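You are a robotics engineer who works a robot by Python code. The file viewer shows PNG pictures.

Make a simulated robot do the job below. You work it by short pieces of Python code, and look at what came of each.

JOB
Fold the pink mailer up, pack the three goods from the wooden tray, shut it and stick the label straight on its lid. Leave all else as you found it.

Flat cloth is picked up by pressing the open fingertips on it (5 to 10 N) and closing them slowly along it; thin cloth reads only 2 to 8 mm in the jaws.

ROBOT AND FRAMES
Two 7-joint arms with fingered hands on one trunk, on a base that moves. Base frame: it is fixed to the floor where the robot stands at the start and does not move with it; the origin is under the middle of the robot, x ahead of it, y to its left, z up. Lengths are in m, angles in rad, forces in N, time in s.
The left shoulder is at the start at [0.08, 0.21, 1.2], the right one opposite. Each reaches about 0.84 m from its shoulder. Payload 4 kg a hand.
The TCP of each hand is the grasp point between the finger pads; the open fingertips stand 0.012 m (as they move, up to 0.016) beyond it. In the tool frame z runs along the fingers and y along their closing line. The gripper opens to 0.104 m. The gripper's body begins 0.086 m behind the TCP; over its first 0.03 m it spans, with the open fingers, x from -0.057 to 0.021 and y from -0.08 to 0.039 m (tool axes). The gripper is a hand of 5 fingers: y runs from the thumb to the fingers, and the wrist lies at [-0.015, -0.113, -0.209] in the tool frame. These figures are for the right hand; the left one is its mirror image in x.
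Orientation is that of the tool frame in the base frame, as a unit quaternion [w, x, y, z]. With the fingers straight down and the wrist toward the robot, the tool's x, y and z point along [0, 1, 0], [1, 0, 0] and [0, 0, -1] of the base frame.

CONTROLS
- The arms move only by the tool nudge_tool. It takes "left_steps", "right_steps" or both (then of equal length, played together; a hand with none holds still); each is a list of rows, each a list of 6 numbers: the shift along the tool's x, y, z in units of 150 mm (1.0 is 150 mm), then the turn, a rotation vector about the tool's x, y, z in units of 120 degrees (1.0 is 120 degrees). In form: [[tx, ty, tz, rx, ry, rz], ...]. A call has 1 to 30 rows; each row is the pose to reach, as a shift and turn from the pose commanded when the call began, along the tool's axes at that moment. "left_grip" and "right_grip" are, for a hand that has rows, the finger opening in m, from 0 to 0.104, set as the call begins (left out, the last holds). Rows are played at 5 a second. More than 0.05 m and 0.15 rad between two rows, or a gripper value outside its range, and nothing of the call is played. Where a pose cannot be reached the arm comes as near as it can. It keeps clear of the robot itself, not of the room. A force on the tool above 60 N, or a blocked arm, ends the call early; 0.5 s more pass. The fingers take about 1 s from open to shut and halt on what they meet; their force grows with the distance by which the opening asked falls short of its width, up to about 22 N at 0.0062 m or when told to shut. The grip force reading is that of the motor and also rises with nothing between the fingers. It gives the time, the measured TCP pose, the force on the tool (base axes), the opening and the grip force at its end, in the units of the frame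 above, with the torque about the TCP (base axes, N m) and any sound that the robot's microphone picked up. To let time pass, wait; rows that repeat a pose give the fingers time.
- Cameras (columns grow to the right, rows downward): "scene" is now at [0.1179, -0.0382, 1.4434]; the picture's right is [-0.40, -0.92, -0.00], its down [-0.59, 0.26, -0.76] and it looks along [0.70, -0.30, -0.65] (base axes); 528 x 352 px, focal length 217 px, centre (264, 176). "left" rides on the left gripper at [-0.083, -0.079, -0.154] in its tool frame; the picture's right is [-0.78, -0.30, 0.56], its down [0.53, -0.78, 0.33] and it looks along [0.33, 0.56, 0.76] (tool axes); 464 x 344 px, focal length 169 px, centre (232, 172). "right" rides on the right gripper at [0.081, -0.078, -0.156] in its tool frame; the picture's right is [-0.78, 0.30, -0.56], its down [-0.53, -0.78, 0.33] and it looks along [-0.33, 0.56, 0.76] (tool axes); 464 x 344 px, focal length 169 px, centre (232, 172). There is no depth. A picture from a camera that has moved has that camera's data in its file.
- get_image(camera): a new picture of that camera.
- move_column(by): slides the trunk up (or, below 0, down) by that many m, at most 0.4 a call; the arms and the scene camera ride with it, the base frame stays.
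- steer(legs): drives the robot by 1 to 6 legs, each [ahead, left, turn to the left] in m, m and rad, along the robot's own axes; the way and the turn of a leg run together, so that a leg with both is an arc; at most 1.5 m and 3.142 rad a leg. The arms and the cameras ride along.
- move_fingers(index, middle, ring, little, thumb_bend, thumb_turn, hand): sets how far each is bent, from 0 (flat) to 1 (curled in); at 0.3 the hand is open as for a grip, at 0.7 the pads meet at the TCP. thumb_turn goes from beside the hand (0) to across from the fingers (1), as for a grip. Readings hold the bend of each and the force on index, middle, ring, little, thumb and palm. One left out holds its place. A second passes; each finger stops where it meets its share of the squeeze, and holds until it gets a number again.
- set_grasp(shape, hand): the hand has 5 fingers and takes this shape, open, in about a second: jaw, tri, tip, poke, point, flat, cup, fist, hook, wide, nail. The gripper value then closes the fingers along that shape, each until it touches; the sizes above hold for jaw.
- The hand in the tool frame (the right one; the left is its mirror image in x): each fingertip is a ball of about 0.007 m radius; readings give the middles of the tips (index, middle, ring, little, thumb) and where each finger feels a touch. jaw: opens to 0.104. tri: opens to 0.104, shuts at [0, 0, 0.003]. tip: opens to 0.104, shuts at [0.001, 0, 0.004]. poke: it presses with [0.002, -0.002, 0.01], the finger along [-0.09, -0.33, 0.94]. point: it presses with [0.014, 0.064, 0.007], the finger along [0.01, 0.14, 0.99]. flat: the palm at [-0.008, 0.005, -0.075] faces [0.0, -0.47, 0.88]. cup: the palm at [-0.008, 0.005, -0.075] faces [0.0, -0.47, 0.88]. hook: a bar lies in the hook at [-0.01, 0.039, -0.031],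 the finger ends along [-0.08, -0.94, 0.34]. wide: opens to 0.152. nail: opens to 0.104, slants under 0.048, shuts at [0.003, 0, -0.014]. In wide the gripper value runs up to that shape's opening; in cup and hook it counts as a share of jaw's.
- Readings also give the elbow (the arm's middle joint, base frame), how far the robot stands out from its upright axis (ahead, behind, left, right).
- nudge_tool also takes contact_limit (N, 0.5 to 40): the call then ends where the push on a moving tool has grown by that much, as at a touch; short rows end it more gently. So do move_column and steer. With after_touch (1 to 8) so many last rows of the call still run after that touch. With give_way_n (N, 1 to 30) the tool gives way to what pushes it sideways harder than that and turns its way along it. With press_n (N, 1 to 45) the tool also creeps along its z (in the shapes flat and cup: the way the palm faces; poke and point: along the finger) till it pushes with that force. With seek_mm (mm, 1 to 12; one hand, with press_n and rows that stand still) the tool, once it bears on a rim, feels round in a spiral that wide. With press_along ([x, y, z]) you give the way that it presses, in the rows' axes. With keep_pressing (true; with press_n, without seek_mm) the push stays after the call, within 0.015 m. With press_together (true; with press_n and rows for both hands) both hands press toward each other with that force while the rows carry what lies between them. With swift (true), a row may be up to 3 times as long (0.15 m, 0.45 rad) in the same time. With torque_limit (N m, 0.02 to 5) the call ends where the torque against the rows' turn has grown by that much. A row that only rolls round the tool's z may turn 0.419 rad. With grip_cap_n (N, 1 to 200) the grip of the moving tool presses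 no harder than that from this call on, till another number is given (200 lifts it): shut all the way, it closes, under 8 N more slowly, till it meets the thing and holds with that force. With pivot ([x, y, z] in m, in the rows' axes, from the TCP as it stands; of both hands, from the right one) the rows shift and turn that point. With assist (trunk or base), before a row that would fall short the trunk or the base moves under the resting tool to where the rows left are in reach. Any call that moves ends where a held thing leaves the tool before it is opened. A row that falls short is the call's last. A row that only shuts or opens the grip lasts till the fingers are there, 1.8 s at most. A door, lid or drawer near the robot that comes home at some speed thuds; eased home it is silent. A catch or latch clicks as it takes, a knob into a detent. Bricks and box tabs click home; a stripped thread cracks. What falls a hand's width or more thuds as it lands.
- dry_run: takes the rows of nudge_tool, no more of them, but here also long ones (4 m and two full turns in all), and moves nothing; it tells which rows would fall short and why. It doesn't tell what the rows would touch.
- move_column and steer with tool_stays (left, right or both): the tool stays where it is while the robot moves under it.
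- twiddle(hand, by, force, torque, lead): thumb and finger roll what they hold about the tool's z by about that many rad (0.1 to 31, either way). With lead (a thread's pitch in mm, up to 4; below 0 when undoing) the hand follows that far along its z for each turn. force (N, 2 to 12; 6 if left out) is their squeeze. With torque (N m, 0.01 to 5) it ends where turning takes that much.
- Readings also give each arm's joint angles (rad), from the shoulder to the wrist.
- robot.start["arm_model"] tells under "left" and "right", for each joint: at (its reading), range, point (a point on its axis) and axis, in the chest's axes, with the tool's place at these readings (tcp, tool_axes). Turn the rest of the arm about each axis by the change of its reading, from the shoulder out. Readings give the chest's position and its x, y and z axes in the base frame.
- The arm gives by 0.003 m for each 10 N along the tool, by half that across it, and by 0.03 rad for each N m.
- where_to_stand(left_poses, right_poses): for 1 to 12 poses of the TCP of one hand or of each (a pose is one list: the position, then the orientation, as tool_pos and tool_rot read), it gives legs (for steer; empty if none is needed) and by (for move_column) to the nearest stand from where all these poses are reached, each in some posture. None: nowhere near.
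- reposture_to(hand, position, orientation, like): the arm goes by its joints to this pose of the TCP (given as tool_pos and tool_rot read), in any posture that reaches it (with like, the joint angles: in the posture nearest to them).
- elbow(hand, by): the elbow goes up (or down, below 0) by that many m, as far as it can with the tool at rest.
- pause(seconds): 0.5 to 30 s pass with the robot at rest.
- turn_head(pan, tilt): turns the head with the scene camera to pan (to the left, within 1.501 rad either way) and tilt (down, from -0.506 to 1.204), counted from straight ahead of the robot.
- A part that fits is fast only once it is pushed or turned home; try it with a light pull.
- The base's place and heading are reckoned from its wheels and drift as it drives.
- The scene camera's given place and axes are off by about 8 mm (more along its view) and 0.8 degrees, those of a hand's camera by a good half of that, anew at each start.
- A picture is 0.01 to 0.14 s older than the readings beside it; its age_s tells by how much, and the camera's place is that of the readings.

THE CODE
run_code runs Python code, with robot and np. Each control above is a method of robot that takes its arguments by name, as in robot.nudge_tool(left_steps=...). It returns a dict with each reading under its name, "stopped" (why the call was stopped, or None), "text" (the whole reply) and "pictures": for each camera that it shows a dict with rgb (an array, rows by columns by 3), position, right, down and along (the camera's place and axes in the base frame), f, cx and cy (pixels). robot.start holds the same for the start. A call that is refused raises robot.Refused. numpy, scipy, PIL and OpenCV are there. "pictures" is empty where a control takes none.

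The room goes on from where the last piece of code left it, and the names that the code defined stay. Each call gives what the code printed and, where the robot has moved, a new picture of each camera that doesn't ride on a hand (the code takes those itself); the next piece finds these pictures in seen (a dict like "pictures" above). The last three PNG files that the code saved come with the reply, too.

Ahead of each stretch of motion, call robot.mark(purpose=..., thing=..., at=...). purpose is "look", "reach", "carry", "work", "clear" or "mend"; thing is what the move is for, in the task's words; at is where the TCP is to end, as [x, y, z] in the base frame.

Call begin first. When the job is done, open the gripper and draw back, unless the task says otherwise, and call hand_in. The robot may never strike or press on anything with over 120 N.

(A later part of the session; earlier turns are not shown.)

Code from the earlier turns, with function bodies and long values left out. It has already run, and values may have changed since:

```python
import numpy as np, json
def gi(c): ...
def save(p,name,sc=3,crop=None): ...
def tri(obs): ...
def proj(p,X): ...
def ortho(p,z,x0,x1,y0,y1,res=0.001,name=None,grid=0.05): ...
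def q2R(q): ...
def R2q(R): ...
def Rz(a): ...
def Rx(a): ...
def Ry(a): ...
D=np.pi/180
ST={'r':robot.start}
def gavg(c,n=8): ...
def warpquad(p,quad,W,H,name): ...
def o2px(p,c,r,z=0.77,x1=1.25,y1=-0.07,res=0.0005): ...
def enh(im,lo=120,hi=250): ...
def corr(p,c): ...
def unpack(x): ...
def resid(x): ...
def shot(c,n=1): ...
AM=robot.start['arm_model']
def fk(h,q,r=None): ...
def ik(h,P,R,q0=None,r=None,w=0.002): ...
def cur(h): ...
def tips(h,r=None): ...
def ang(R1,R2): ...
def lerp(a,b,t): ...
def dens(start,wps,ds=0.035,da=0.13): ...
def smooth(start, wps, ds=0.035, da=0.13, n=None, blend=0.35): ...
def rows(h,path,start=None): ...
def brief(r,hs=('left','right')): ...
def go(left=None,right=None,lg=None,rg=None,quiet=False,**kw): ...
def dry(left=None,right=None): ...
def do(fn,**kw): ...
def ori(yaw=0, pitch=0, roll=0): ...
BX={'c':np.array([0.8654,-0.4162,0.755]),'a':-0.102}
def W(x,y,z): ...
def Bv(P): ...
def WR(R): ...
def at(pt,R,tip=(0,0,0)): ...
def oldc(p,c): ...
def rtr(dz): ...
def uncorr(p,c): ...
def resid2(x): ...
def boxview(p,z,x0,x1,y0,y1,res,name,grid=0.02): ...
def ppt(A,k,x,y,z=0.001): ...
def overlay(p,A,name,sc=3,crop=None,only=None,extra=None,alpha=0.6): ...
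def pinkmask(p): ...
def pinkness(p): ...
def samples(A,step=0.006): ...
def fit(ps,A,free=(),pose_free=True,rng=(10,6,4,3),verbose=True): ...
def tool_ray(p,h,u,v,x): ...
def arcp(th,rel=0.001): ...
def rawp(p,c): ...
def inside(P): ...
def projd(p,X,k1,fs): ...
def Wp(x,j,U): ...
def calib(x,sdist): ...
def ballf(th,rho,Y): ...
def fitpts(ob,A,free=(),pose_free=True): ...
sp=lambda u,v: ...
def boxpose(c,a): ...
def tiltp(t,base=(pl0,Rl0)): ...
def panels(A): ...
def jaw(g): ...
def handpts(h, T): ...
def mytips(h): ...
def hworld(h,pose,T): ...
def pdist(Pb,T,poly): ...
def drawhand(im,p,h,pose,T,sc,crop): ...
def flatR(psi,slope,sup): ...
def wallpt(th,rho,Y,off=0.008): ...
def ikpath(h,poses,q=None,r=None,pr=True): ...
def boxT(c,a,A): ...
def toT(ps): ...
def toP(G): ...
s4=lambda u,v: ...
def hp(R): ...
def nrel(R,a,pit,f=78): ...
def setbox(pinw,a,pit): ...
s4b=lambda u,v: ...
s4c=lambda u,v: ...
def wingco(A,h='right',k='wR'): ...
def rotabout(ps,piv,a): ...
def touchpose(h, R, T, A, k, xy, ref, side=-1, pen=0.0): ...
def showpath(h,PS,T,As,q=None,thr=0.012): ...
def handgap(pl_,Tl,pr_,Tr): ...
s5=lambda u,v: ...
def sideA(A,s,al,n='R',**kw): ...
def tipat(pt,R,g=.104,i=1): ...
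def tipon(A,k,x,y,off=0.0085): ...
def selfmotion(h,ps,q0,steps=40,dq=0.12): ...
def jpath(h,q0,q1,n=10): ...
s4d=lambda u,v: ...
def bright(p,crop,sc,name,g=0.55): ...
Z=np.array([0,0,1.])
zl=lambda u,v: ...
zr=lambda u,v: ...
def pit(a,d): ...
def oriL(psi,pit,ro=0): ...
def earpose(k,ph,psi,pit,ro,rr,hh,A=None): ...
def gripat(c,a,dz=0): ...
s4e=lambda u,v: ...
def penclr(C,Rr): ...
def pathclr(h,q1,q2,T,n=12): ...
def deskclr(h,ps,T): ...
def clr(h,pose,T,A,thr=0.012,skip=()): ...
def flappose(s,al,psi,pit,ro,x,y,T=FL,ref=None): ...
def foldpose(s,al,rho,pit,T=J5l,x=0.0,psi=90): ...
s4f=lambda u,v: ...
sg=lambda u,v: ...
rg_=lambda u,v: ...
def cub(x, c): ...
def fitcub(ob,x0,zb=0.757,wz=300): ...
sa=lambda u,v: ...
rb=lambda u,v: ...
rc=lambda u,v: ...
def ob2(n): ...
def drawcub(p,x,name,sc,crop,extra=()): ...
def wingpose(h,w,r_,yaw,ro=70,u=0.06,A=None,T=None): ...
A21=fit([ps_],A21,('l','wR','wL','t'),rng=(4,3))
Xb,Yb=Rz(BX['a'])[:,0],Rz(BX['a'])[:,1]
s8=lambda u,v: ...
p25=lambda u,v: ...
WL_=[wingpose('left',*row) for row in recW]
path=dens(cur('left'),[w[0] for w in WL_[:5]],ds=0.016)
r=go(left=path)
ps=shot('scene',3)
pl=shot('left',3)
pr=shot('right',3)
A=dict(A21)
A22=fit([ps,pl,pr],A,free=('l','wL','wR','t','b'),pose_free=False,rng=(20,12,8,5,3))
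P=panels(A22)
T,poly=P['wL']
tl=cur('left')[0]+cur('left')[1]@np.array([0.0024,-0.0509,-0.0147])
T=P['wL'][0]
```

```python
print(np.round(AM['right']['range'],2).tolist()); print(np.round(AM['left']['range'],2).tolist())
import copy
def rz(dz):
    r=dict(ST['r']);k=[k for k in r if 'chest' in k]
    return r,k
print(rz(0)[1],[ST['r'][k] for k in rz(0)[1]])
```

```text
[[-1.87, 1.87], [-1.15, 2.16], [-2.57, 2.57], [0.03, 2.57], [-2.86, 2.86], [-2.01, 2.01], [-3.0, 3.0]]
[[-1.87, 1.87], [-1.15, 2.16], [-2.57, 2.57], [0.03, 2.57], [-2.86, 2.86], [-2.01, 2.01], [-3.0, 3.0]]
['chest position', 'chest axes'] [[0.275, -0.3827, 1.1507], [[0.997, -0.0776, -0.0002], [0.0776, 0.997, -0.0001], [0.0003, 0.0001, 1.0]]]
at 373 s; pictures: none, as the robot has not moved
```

```python
def rz(dz):
    r=dict(ST['r']);r['chest position']=list(np.array(r['chest position'])+[0,0,dz]);return r
def AA(b=84,l=0,t=0,wL=0,wR=85):
    A=dict(A21);A.update(b=b,l=l,t=t,wL=wL,wR=wR);return A
YT=0.04
def tuckpinch(A,rho,pit,Y=YT,yaw=0): return at(ppt(A,'t',0.311+rho,Y,0.001),ori(yaw,pit,0),(0,0,0.0035))
def tuckpush(A,rho,pit,T,Y=YT,yaw=0): return at(tipon(A,'t',0.311+rho,Y),ori(yaw,pit,0),(T[0]+T[1])/2)
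J8=jaw(0.08)
seqR=[('lift',at((-0.085,0.045,0.13),ori(5,0,0))),('pre',at((0.0,YT,0.30),ori(0,35,0))),('grasp',tuckpinch(AA(83,19,-2),0.05,35)),('hold',tuckpinch(AA(84,3,25),0.05,40)),
 ('t60',tuckpush(AA(84,3,60),0.052,35,J8)),('t105',tuckpush(AA(84,3,105),0.05,30,J8)),('l30',tuckpush(AA(88,30,105),0.05,35,J8)),('l65',tuckpush(AA(88,65,105),0.045,45,J8))]
for dz in (0,0.06,0.12):
    q=np.array(ST['r']['right_joint angles']);print('dz',dz)
    for n,ps_ in seqR:
        q,e,J=ik('right',ps_[0],ps_[1],q,rz(dz));print('  ',n,np.round(Bv(ps_[0]),3),np.round(q,2),round(e,4),'elbow',np.round(J[3],2))
    q=np.array(ST['r']['left_joint angles'])
    seqL=[('w0',WL_[0][0]),('w90',WL_[3][0]),('w150',WL_[6][0]),('back',at((0.108,0.035,0.055),ori(-90,25,0)))]
    for n,ps_ in seqL:
        q,e,J=ik('left',ps_[0],ps_[1],q,rz(dz));print('  L',n,np.round(Bv(ps_[0]),3),np.round(q,2),round(e,4))
```

```text
dz 0
   lift [-0.085  0.045  0.13 ] [ 0.34  0.75 -1.25  2.01  0.27 -1.75  0.91] 0.0 elbow [ 0.51 -0.7   0.93]
   pre [-0.    0.04  0.3 ] [ 0.25  1.02 -1.17  2.07 -0.05 -1.68  1.  ] 0.0 elbow [ 0.57 -0.7   0.99]
   grasp [0.045 0.04  0.281] [ 0.28  1.01 -1.18  1.92 -0.06 -1.5   1.  ] 0.0 elbow [ 0.56 -0.7   0.98]
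   hold [0.074 0.04  0.281] [ 0.29  0.99 -1.21  1.85 -0.15 -1.36  1.05] 0.0 elbow [ 0.56 -0.7   0.98]
   t60 [0.016 0.042 0.244] [ 0.33  0.88 -1.31  2.   -0.19 -1.51  1.06] 0.0 elbow [ 0.54 -0.71  0.96]
   t105 [0.002 0.042 0.21 ] [ 0.36  0.83 -1.35  2.   -0.17 -1.52  1.06] 0.0 elbow [ 0.53 -0.71  0.95]
   l30 [-0.075  0.042  0.163] [ 0.56  0.74 -1.87  2.15 -0.52 -1.58  1.32] 0.0 elbow [ 0.49 -0.74  0.93]
   l65 [-0.111  0.042  0.075] [ 0.6   0.74 -2.37  1.91 -0.9  -1.67  1.8 ] 0.0 elbow [ 0.49 -0.74  0.94]
  L w0 [0.139 0.17  0.136] [-0.06  0.52  0.5   1.25  0.96 -1.2   0.06] 0.0
  L w90 [0.085 0.129 0.142] [-0.23  0.27  0.46  1.58  0.93 -1.01  0.29] 0.0
  L w150 [0.103 0.089 0.14 ] [-0.28  0.35  0.42  1.48  0.89 -0.95  0.29] 0.0
  L back [0.108 0.035 0.055] [-0.08  0.92  0.16  0.57  0.96 -1.44 -1.59] 0.0001
dz 0.06
   lift [-0.085  0.045  0.13 ] [ 0.47  0.59 -1.41  1.94  0.12 -1.57  0.88] 0.0 elbow [ 0.47 -0.7   0.96]
   pre [-0.    0.04  0.3 ] [ 0.34  0.81 -1.31  2.05 -0.25 -1.52  1.02] 0.0 elbow [ 0.52 -0.7   1.  ]
   grasp [0.045 0.04  0.281] [ 0.34  0.83 -1.29  1.89 -0.23 -1.37  1.04] 0.0 elbow [ 0.53 -0.7   1.01]
   hold [0.074 0.04  0.281] [ 0.35  0.83 -1.31  1.8  -0.32 -1.24  1.1 ] 0.0 elbow [ 0.53 -0.7   1.01]
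   t60 [0.016 0.042 0.244] [ 0.43  0.7  -1.44  1.94 -0.37 -1.34  1.09] 0.0 elbow [ 0.49 -0.71  0.98]
   t105 [0.002 0.042 0.21 ] [ 0.46  0.65 -1.48  1.93 -0.34 -1.35  1.09] 0.0 elbow [ 0.48 -0.71  0.97]
   l30 [-0.075  0.042  0.163] [ 0.7   0.66 -2.07  2.02 -0.67 -1.44  1.45] 0.0 elbow [ 0.46 -0.74  0.98]
   l65 [-0.111  0.042  0.075] [ 0.68  0.63 -2.44  1.71 -1.01 -1.56  1.92] 0.0 elbow [ 0.47 -0.74  0.98]
  L w0 [0.139 0.17  0.136] [-0.05  0.5   0.53  1.09  1.04 -1.13 -0.13] 0.0
  L w90 [0.085 0.129 0.142] [-0.25  0.22  0.47  1.42  1.07 -0.91  0.08] 0.0
  L w150 [0.103 0.089 0.14 ] [-0.29  0.31  0.44  1.32  1.04 -0.85  0.08] 0.0
  L back [0.108 0.035 0.055] [-0.06  0.97  0.19  0.29  0.96 -1.32 -1.81] 0.0002
dz 0.12
   lift [-0.085  0.045  0.13 ] [ 0.6   0.49 -1.57  1.83  0.01 -1.38  0.88] 0.0 elbow [ 0.43 -0.7   1.01]
   pre [-0.    0.04  0.3 ] [ 0.47  0.63 -1.46  1.99 -0.42 -1.35  1.06] 0.0 elbow [ 0.48 -0.71  1.03]
   grasp [0.045 0.04  0.281] [ 0.42  0.69 -1.41  1.82 -0.38 -1.22  1.11] 0.0 elbow [ 0.49 -0.7   1.04]
   hold [0.074 0.04  0.281] [ 0.41  0.7  -1.4   1.72 -0.48 -1.11  1.2 ] 0.0 elbow [ 0.5  -0.7   1.04]
   t60 [0.016 0.042 0.244] [ 0.54  0.57 -1.57  1.84 -0.53 -1.19  1.18] 0.0 elbow [ 0.46 -0.71  1.02]
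   t105 [0.002 0.042 0.21 ] [ 0.58  0.53 -1.62  1.82 -0.49 -1.18  1.17] 0.0 elbow [ 0.45 -0.71  1.01]
   l30 [-0.075  0.042  0.163] [ 0.79  0.6  -2.2   1.85 -0.79 -1.33  1.59] 0.0 elbow [ 0.44 -0.74  1.03]
   l65 [-0.111  0.042  0.075] [ 0.72  0.52 -2.47  1.47 -1.1  -1.47  2.05] 0.0 elbow [ 0.44 -0.72  1.02]
  L w0 [0.139 0.17  0.136] [-0.03  0.51  0.57  0.87  1.11 -1.08 -0.36] 0.0001
  L w90 [0.085 0.129 0.142] [-0.26  0.22  0.51  1.23  1.22 -0.85 -0.16] 0.0
  L w150 [0.103 0.089 0.14 ] [-0.29  0.31  0.48  1.12  1.2  -0.79 -0.18] 0.0
  L back [0.108 0.035 0.055] [-0.05  0.99  0.22  0.05  0.98 -1.17 -2.  ] 0.0127
at 373 s; pictures: none, as the robot has not moved
```

```python
p0,R0=cur('left')
tgt=wingpose('left',0,0.055,-4,u=0.065,A=AA(84,3,0))[0]
path=smooth((p0,R0),[(p0+Xb*0.04+Yb*0.006,R0),tgt],ds=0.02,blend=0.15)
print(len(path),np.round(Bv(tgt[0]),3))
robot.mark(purpose='mend',thing='left wing of the mailer lid',at=[float(v) for v in tgt[0]])
r=go(left=path)
ps=shot('scene',3);pl=shot('left',3);pr=shot('right',3)
A23=fit([ps,pl,pr],AA(83,19,-2,8,86),free=('l','wL','wR','t','b'),pose_free=False,rng=(20,12,8,5,3))
overlay(ps,A23,'s.png',4,(160,80,460,320),only=('l','t','wL','wR','b'));overlay(pl,A23,'l.png',2,only=('l','t','wL','wR','b'));overlay(pr,A23,'r.png',2)
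```

```text
5 [0.135 0.172 0.142]
t 374.5 stopped: None
  left pos [0.9025, -0.2921, 0.8932] F [0.1, 0.6, -0.2] T [-0.03, 0.02, 0.0] gap 0.0563 ff [0.0, 0.1, 0.0, 0.1, 0.0, 0.0] q [-0.07, 0.501, 0.506, 1.306, 0.958, -1.218, 0.096]
  right pos [0.6896, -0.4188, 0.7706] F [-3.8, -1.9, 19.0] T [-0.09, -0.54, -0.08] gap 0.0482 ff [7.9, 11.6, 0.0, 0.1, 0.0, 0.1] q [0.503, 0.56, -1.407, 1.787, 0.246, -1.445, 0.799]
  > right_touch: [[0.0041, 0.0344, 0.012], [-0.0149, 0.0302, 0.0119], -, -, -]
  > left joints allow a turn about the tool's z of: [1.396, -2.269]
fit [ 0.776  -0.4666  0.7515] 1.7 {'l': 17.0, 'wL': 11.1, 'wR': 85.9, 't': -2.6, 'b': 86.6} n [318, 228, 66] med 0.52
at 375 s; pictures: scene, s.png, l.png, r.png
```

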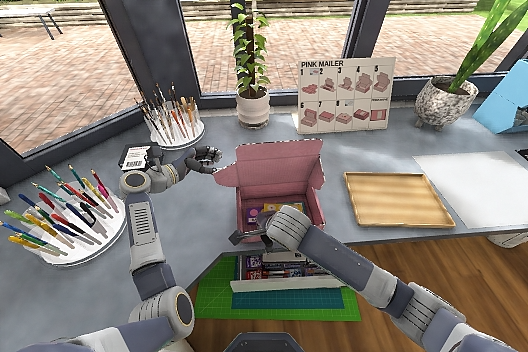

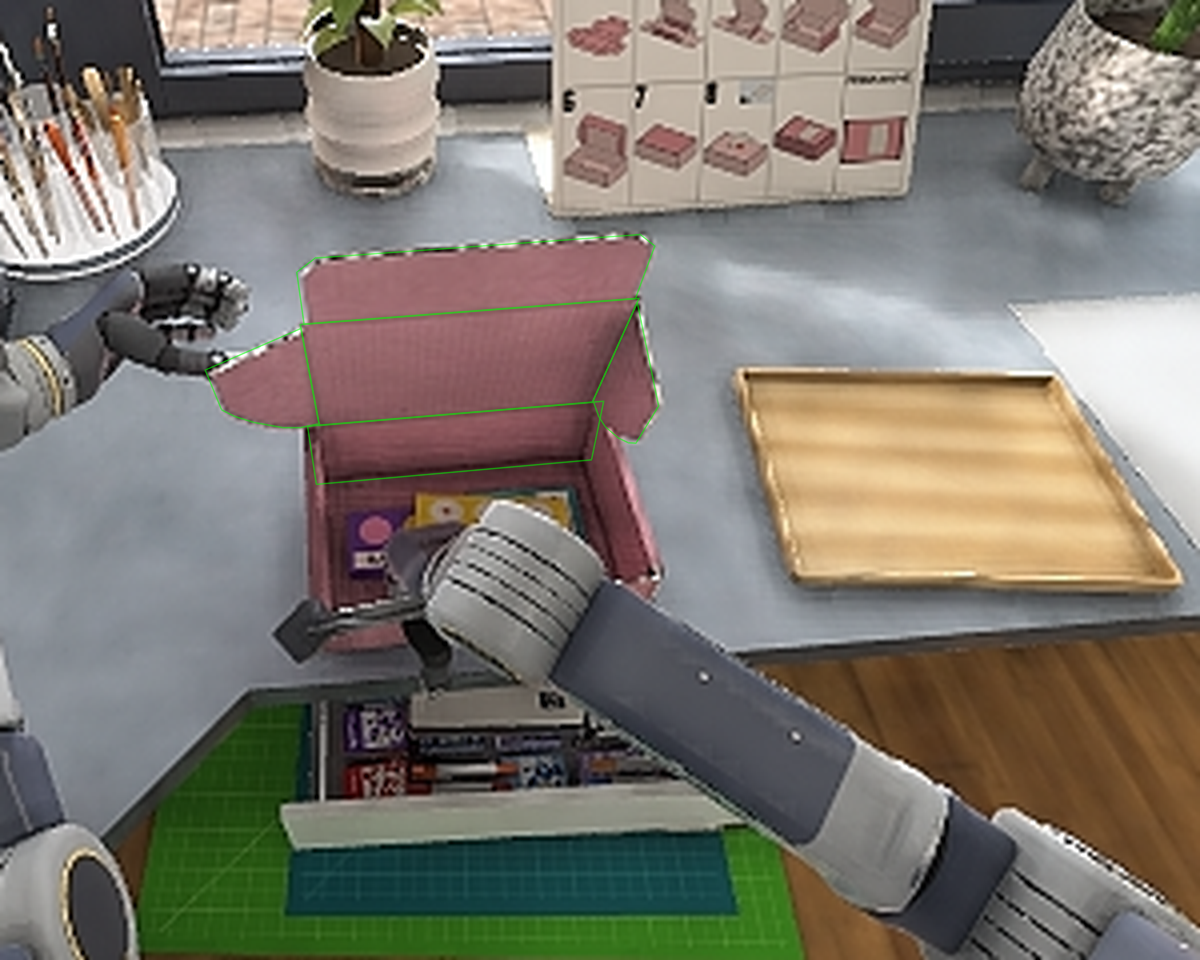

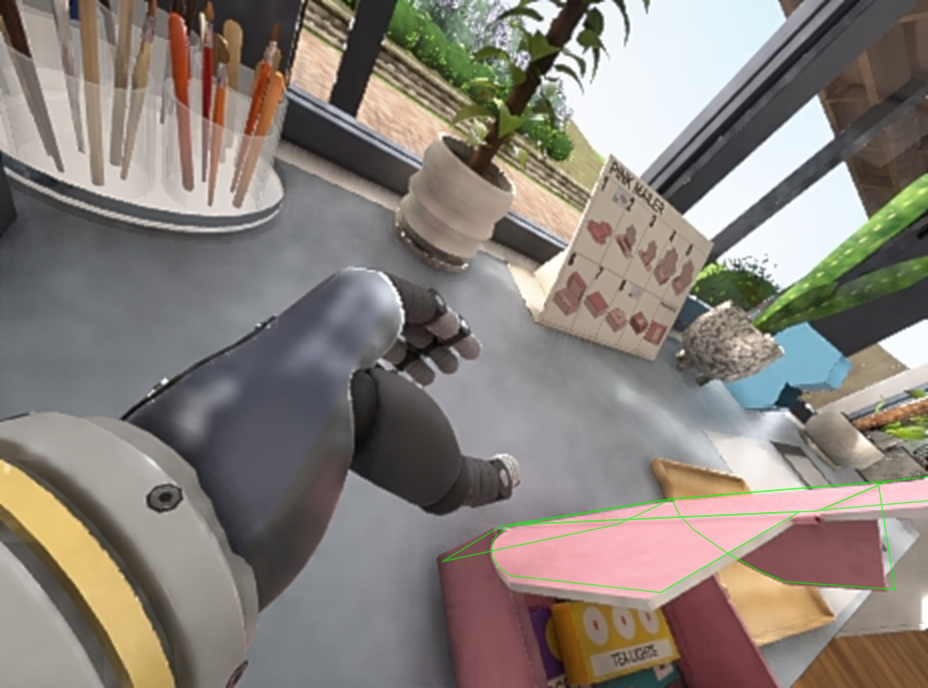

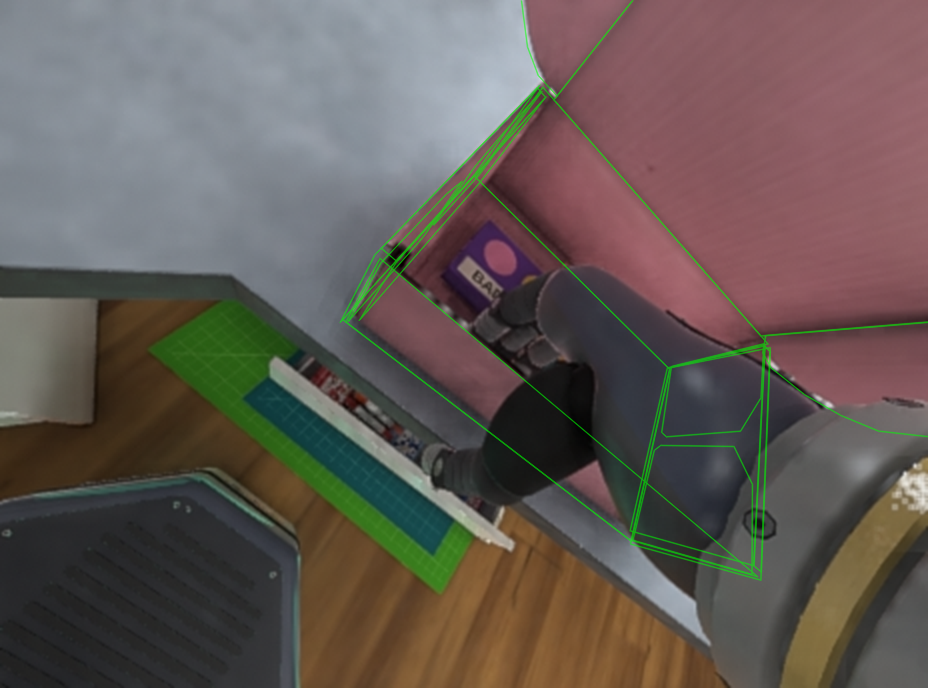

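```python
p0,R0=cur('right');TR=mytips('right')
wps=[(p0+Z*0.10,R0),at((-0.075,0.043,0.22),ori(4,15,0)),at((-0.025,YT,0.305),ori(0,30,0)),at((0.025,YT,0.305),ori(0,35,0))]
path=smooth((p0,R0),wps,ds=0.035,blend=0.3)
for w in path: print(np.round(Bv(w[0]),3),clr('right',w,TR,A23,0.015),handgap(cur('left'),mytips('left'),w,TR))
OFF=np.array([0.002,0.001,0.010])*[-1,-1,1]
print(OFF)
dry(None,path)
```

```text
[-0.085  0.05   0.052] {} ('t8', 'i3', 159)
[-0.085  0.05   0.085] {} ('t8', 'i4', 153)
[-0.084  0.05   0.118] {} ('t7', 'i4', 152)
[-0.082  0.048  0.148] {} ('t7', 'i5', 156)
[-0.079  0.046  0.178] {} ('t7', 'i7', 165)
[-0.075  0.044  0.208] {} ('t7', 'i8', 175)
[-0.065  0.042  0.236] {} ('t6', 'i8', 183)
[-0.049  0.041  0.265] {} ('t6', 'i8', 192)
[-0.031  0.04   0.291] {} ('t6', 'i8', 205)
[-0.006  0.04   0.304] {} ('t6', 'i8', 209)
[0.025 0.04  0.305] {} ('t7', 't8', 197)
[-0.002 -0.001  0.01 ]
DRY every row is in reach
right fingertips at the last pose, as now bent (base frame): [[0.834, -0.42, 1.056], [0.834, -0.437, 1.056], [0.832, -0.454, 1.06], [0.828, -0.468, 1.071], [0.78, -0.428, 1.022]]
at 375 s; pictures: scene
```

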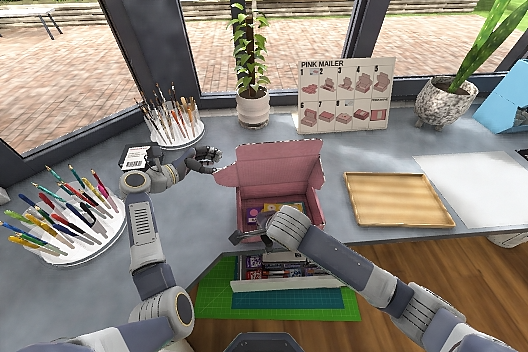

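```python
n=len(path);corr_=np.array([-0.008,0.001,0.0135])
path2=[(w[0]+np.array([-0.002,0,0.008])+(corr_-np.array([-0.002,0,0.008]))*(i+1)/n,w[1]) for i,w in enumerate(path)]
robot.mark(purpose='reach',thing='tuck flap of the mailer lid',at=[float(v) for v in path[-1][0]])
r=go(right=path2)
print(np.round(Bv(cur('right')[0]),4),np.round(Bv(tips('right')),4))
ps=shot('scene',3);pl=shot('left',3);pr=shot('right',3)
A24=fit([ps,pl,pr],A23,free=('l','wL','wR','t','b','f'),pose_free=True,rng=(8,5,3))
overlay(ps,A24,'s.png',4,(160,80,460,320));overlay(pl,A24,'l.png',2,only=('l','t','wL','wR','b'));overlay(pr,A24,'r.png',2)
```

```text
t 377.8 stopped: None
  left pos [0.904, -0.292, 0.8922] F [-0.2, 0.5, -0.1] T [-0.02, 0.01, 0.02] gap 0.0563 ff [0.0, 0.0, 0.0, 0.0, 0.0, 0.0] q [-0.072, 0.497, 0.506, 1.312, 0.96, -1.218, 0.098]
  right pos [0.798, -0.4296, 1.0558] F [-0.5, -0.4, 0.0] T [0.01, 0.0, 0.0] gap 0.0488 ff [0.0, 0.0, 0.1, 0.0, 0.1, 0.0] q [0.262, 1.093, -1.147, 2.0, 0.037, -1.634, 1.005]
  > right joints allow a turn about the tool's z of: [3.142, -4.189]
[0.0231 0.0363 0.3043] [[ 0.0513  0.0417  0.3181]
 [ 0.0514  0.0255  0.318 ]
 [ 0.0491  0.0084  0.3215]
 [ 0.0449 -0.0058  0.3333]
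 [-0.0014  0.036   0.2845]]
fit [ 0.7781 -0.4668  0.7515] 0.86 {'l': 14.9, 'wL': 19.0, 'wR': 87.3, 't': 4.5, 'b': 87.6, 'f': 86.5} n [343, 282, 141] med 0.59
at 378 s; pictures: scene, s.png, l.png, r.png
```

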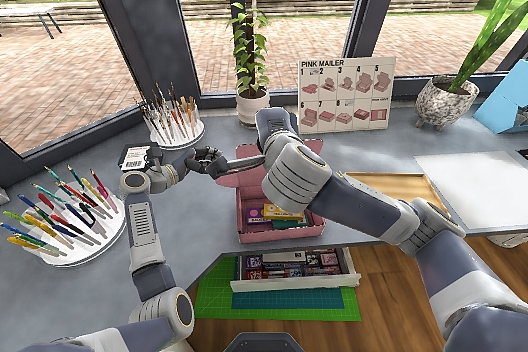

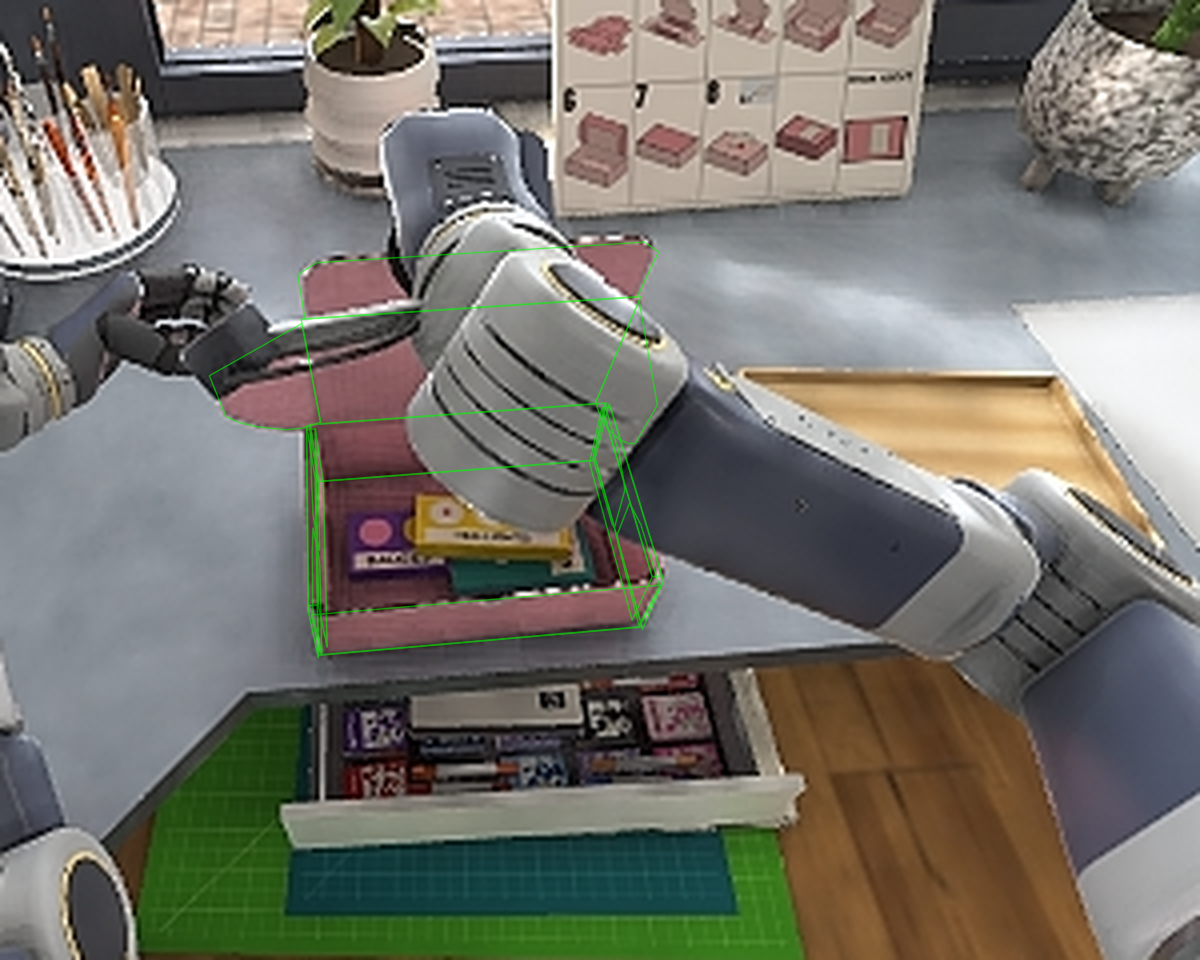

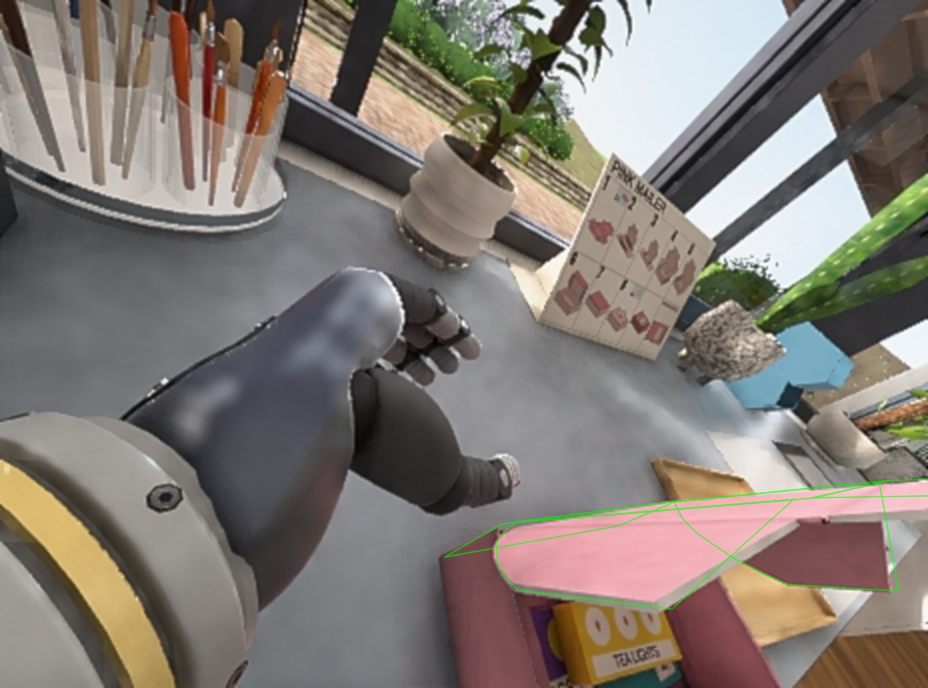

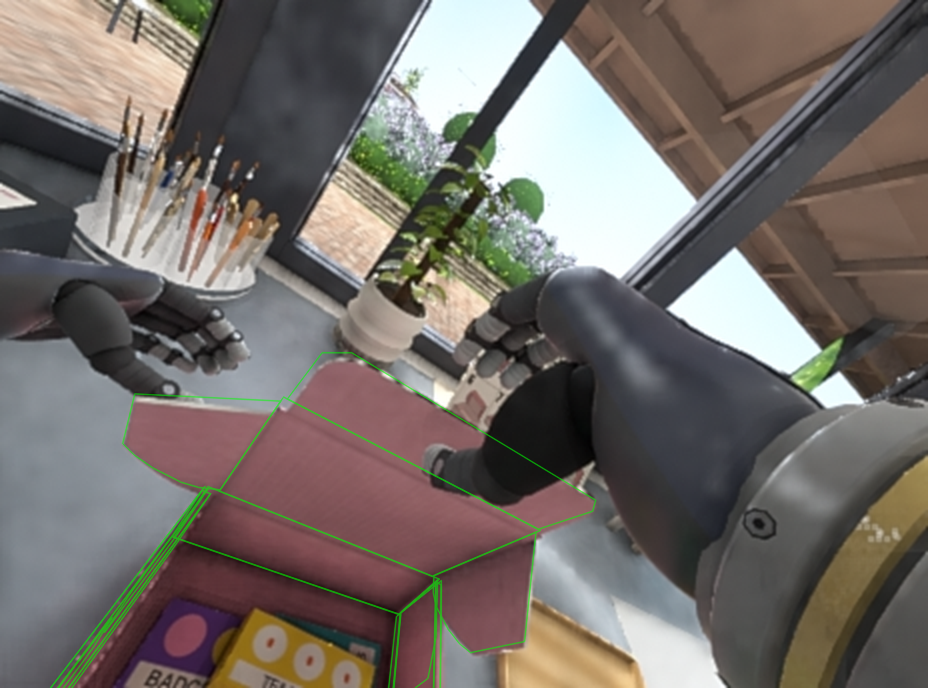

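```python
BX['c']=np.array([0.777,-0.4667,0.7515]);BX['a']=1.3*D
Xb=Rz(BX['a'])@[1,0,0];Yb=Rz(BX['a'])@[0,1,0]
Ag=AA(86.6,16.5,0,12,86)
g=tuckpinch(Ag,0.049,35);print(np.round(Bv(g[0]),4))
robot.mark(purpose='reach',thing='tuck flap of the mailer lid',at=[float(v) for v in g[0]])
r=go(right=dens(cur('right'),[g],ds=0.016))
r=go(right=[cur('right')]*4,rg=0.0)
print(np.round(Bv(tips('right')),4))
pl=shot('left',2);pr=shot('right',2)
overlay(pl,Ag,'l.png',2,only=('l','t','wL','wR','b'));overlay(pr,Ag,'r.png',2)
```

```text
[0.035  0.04   0.2794]
t 378.7 stopped: None
  left pos [0.9041, -0.292, 0.8923] F [-0.7, 0.8, -0.1] T [0.03, 0.0, -0.02] gap 0.0563 ff [0.0, 0.0, 0.0, 0.0, 0.1, 0.0] q [-0.072, 0.497, 0.506, 1.312, 0.96, -1.218, 0.098]
  right pos [0.8103, -0.4236, 1.0292] F [0.0, 1.4, 0.5] T [-0.02, -0.02, 0.01] gap 0.0488 ff [0.1, 0.0, 0.0, 0.1, 0.1, 0.0] q [0.281, 1.021, -1.218, 1.962, -0.063, -1.546, 1.047]
  > right joints allow a turn about the tool's z of: [3.142, -4.189]
t 382.1 stopped: None
  left pos [0.9041, -0.292, 0.8922] F [0.1, 0.1, 0.0] T [0.01, 0.01, 0.01] gap 0.0563 ff [0.0, 0.1, 0.0, 0.1, 0.1, 0.0] q [-0.072, 0.496, 0.506, 1.312, 0.96, -1.218, 0.098]
  right pos [0.8121, -0.4252, 1.0306] F [0.6, -0.3, -0.1] T [-0.1, 0.07, 0.07] gap 0.0 ff [11.2, 6.2, 2.0, 0.0, 18.3, 0.1] q [0.284, 1.025, -1.213, 1.962, -0.054, -1.545, 1.04]
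  > left_mean force: [-0.05, 0.11, 0.04]
  > right_mean force: [0.03, -0.23, 0.05]
  > right_touch: [[0.0013, 0.0012, 0.002], [-0.0092, -0.0003, 0.0018], [-0.0267, -0.0009, -0.0017], -, [-0.0012, -0.0028, 0.0036]]
  > right joints allow a turn about the tool's z of: [3.142, -4.189]
[[ 0.0414  0.043   0.2799]
 [ 0.0415  0.0307  0.2792]
 [ 0.0394  0.0135  0.281 ]
 [ 0.0361 -0.0018  0.2953]
 [ 0.0308  0.0411  0.2719]]
at 382 s; pictures: scene, l.png, r.png
```

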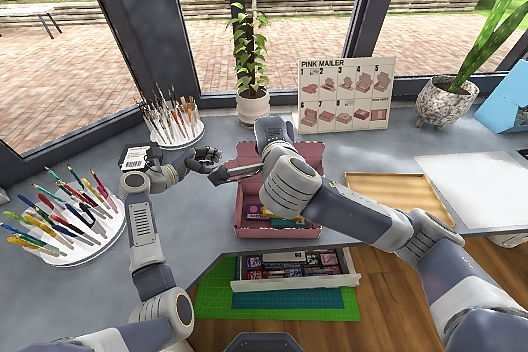

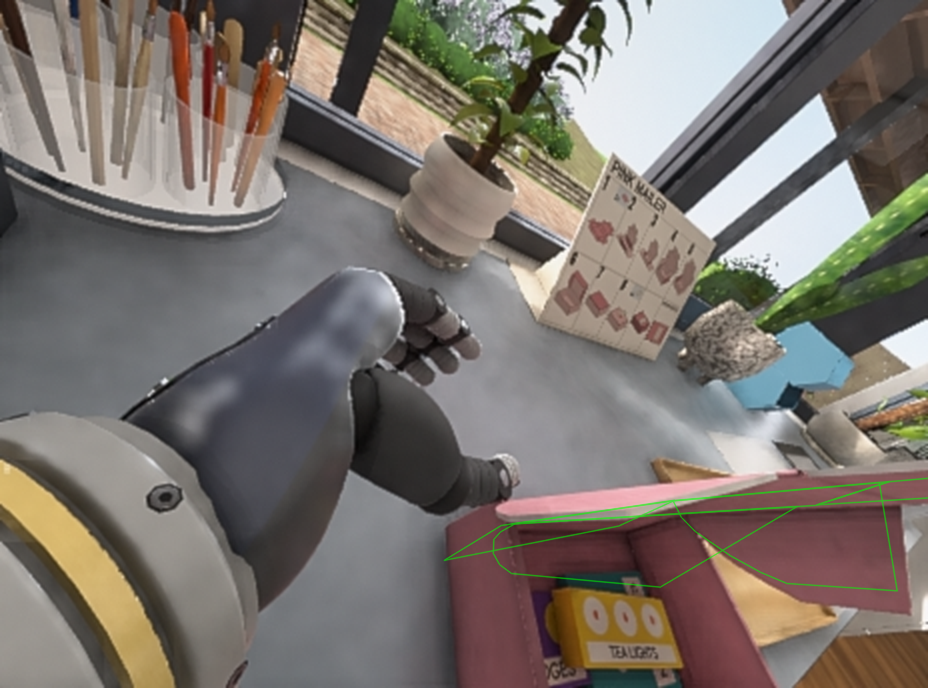

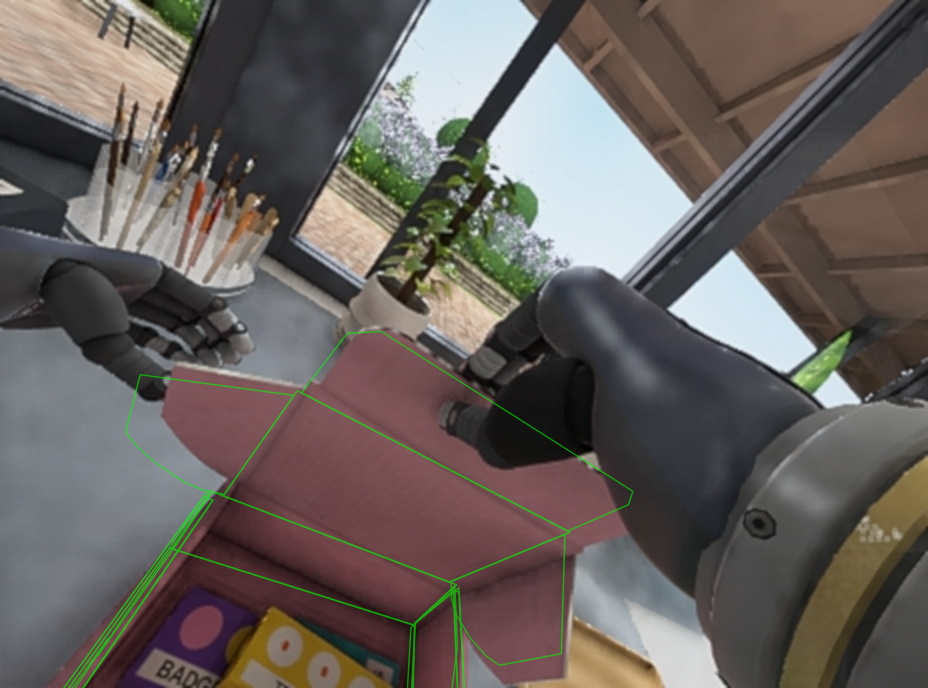

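```python
ps=shot('scene',3);pl=shot('left',3);pr=shot('right',3)
BXs=dict(c=BX['c'].copy(),a=BX['a'])
BX['a']=-4*D
A=AA(86.6,10,15,10,86);A.update(pitch=0,roll=0,z=0)
A25=fit([ps,pl,pr],A,free=('l','wL','wR','t','b','pitch','z'),pose_free=True,rng=(25,15,10,6,4,3))
overlay(ps,A25,'s.png',4,(160,80,460,320));overlay(pl,A25,'l.png',2);overlay(pr,A25,'r.png',2)
```

```text
fit [ 0.782  -0.4638  0.7515] -5.86 {'l': 17.8, 'wL': 14.6, 'wR': 78.2, 't': -5.0, 'b': 88.1, 'pitch': 0.7, 'z': 1.2} n [316, 195, 137] med 0.53
at 382 s; pictures: s.png, l.png, r.png
```

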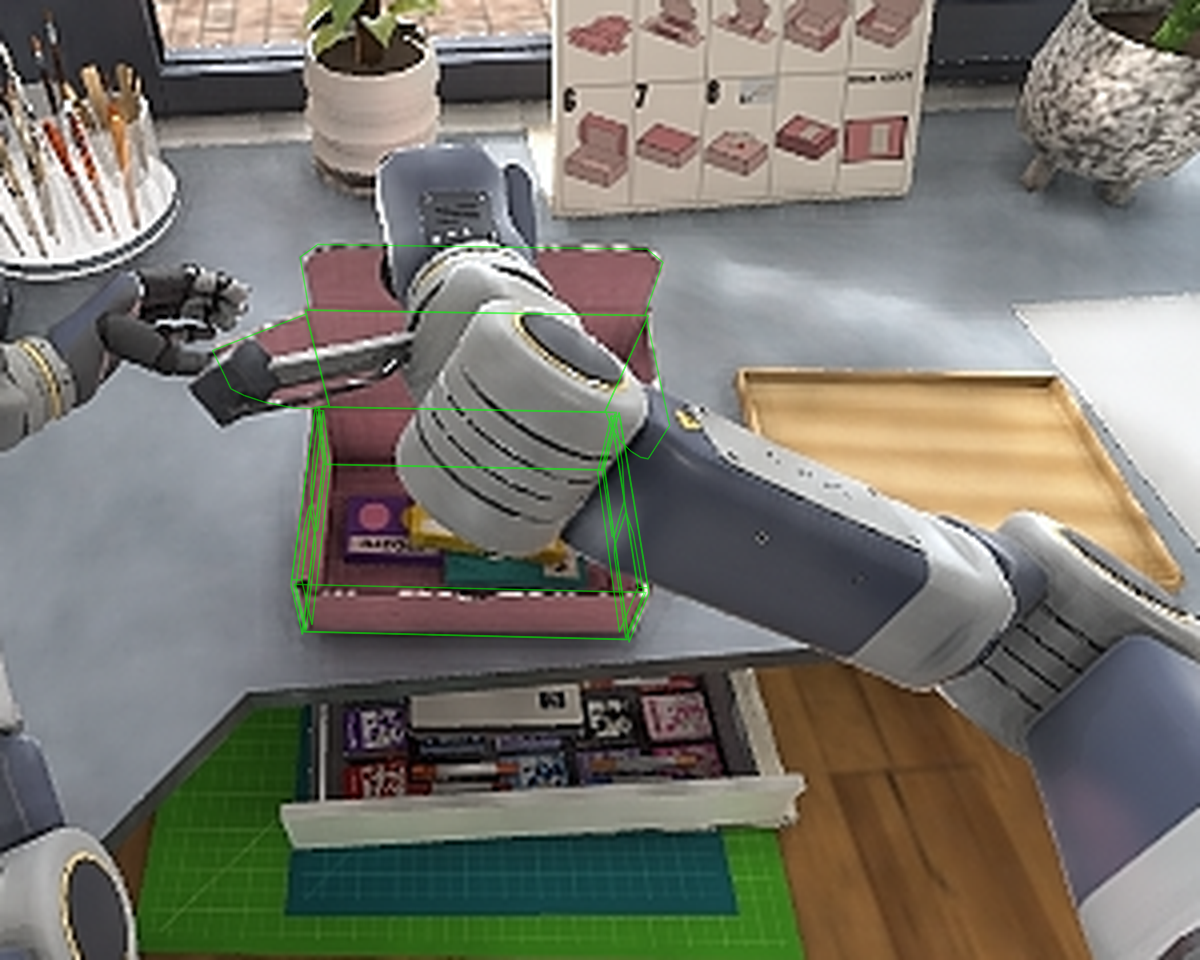

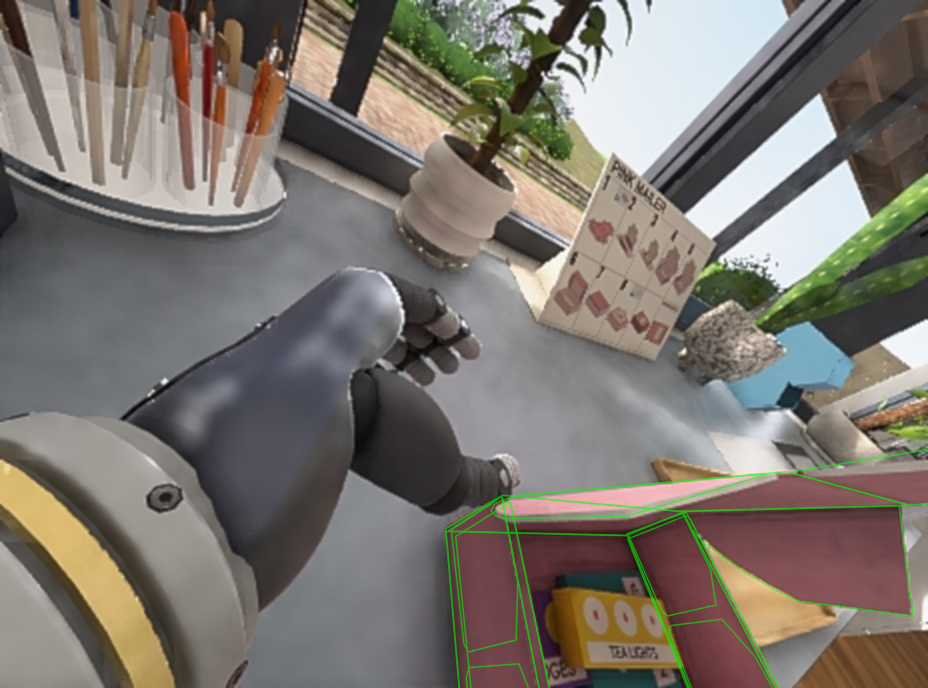

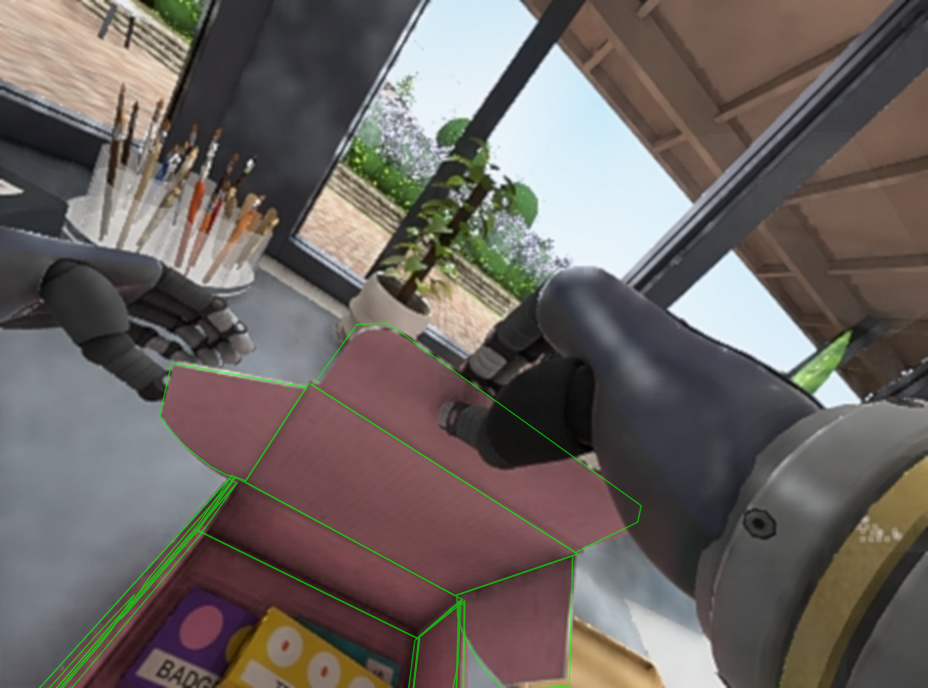

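```python
bright(pl,(330,215,464,320),8,'l.png',1.0)
bright(pr,(70,150,230,260),7,'r.png',1.0)
bright(pr,(210,230,340,344),8,'r2.png',1.0)
```

```text
at 382 s; pictures: l.png, r.png, r2.png
```

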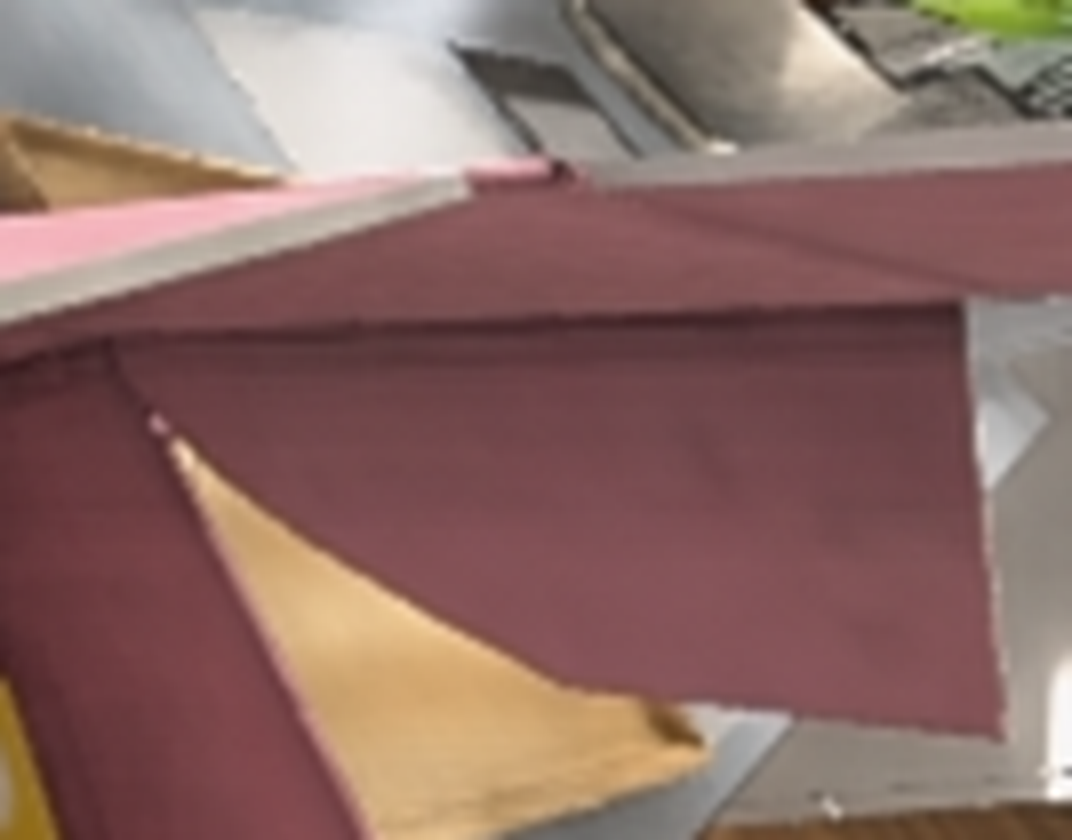

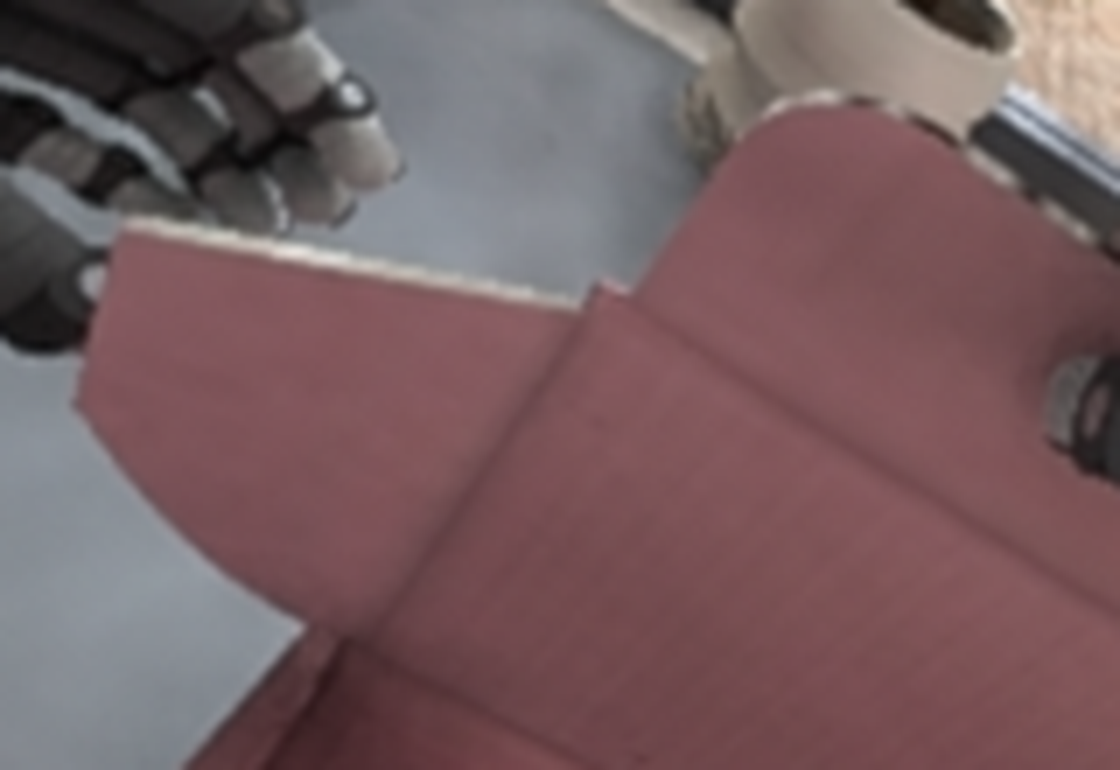

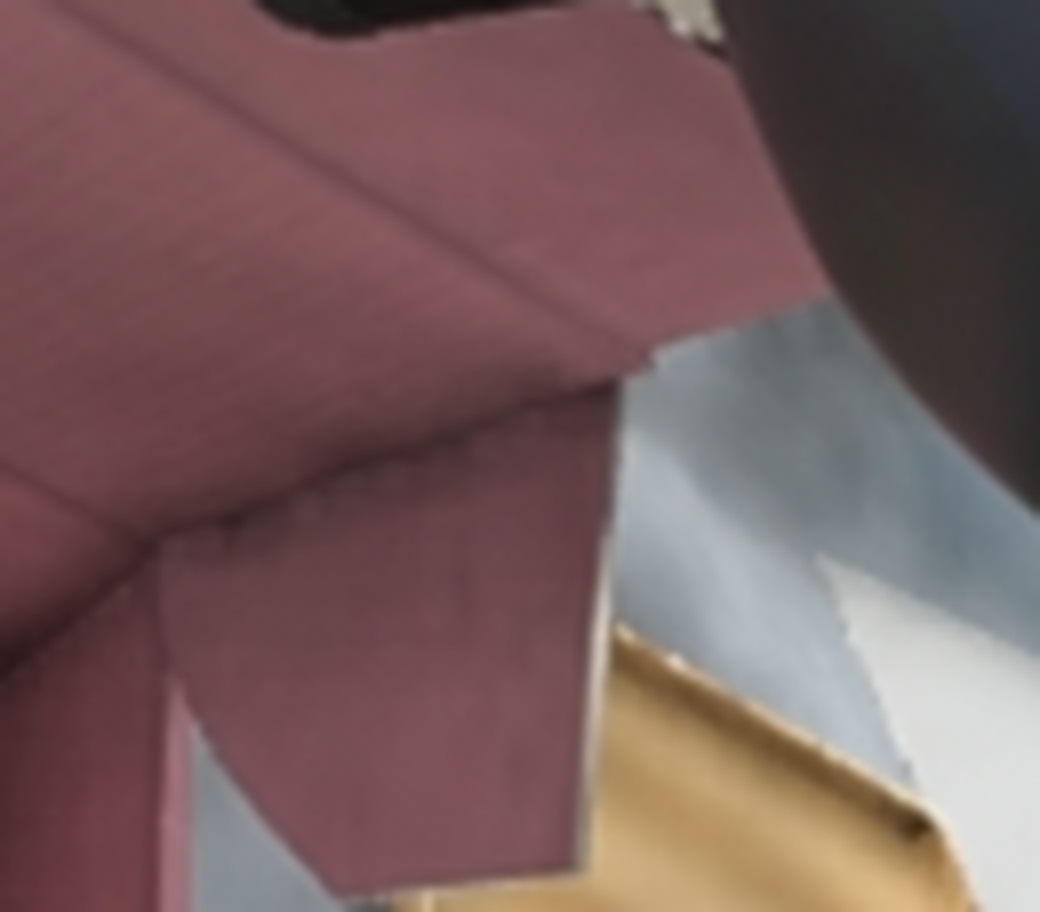

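```python
Lp=lambda u,v:(pl,330+u/8,215+v/8);R1=lambda u,v:(pr,70+u/7,150+v/7);R2=lambda u,v:(pr,210+u/8,230+v/8)
pts={'lidTL':[Lp(552,178),R1(600,287)],'wLroot':[Lp(468,196),R1(580,315)],'wRroot':[Lp(963,303),R2(618,380)],'wRtipTop':[Lp(1001,740),R2(580,870)],'wRtipLow':[Lp(558,685),R2(335,895)],'hingeR':[Lp(108,338),R2(153,540)]}
for k,o in pts.items():
    x,res=tri(o);print(k,np.round(Bv(x),4),res)
P=panels(A25)
for k,xy in (('l',(0.311,0.1125)),('wL',(0.306,0.1125)),('wR',(0.306,-0.1125)),('wR',(0.284,-0.18)),('wR',(0.223,-0.18)),('l',(0.155,-0.1125))): print(k,np.round(ppt(A25,k,*xy,0.001),4))
print(np.round(Bv(tips('right')),4)); print(wingco(A25,'left','wL'))
```

```text
lidTL [0.0399 0.1117 0.2301] [0.0003 0.0003]
wLroot [0.0405 0.1117 0.2232] [0.0001 0.0001]
wRroot [ 0.0429 -0.1133  0.2238] [0.0004 0.0004]
wRtipTop [-0.0134 -0.1219  0.185 ] [0.001 0.001]
wRtipLow [ 0.0013 -0.1213  0.1288] [0.0009 0.0009]
hingeR [ 0.0781 -0.1104  0.0843] [0.0009 0.0009]
l [0.0416 0.1125 0.2277]
wL [0.0429 0.1125 0.2229]
wR [ 0.0429 -0.1125  0.2229]
wR [-0.0151 -0.1263  0.1843]
wR [ 0.0009 -0.1263  0.1255]
l [ 0.0825 -0.1125  0.0772]
[[ 0.0311  0.0444  0.2799]
 [ 0.0327  0.0322  0.2792]
 [ 0.0328  0.0149  0.281 ]
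 [ 0.0314 -0.0007  0.2953]
 [ 0.0208  0.0412  0.2719]]
[[ 0.2052  0.1647 -0.0872]
 [ 0.1897  0.1706 -0.0847]
 [ 0.1773  0.1808 -0.0803]
 [ 0.1673  0.1992 -0.0808]
 [ 0.2188  0.1698 -0.0175]]
at 382 s; pictures: none, as the robot has not moved
```

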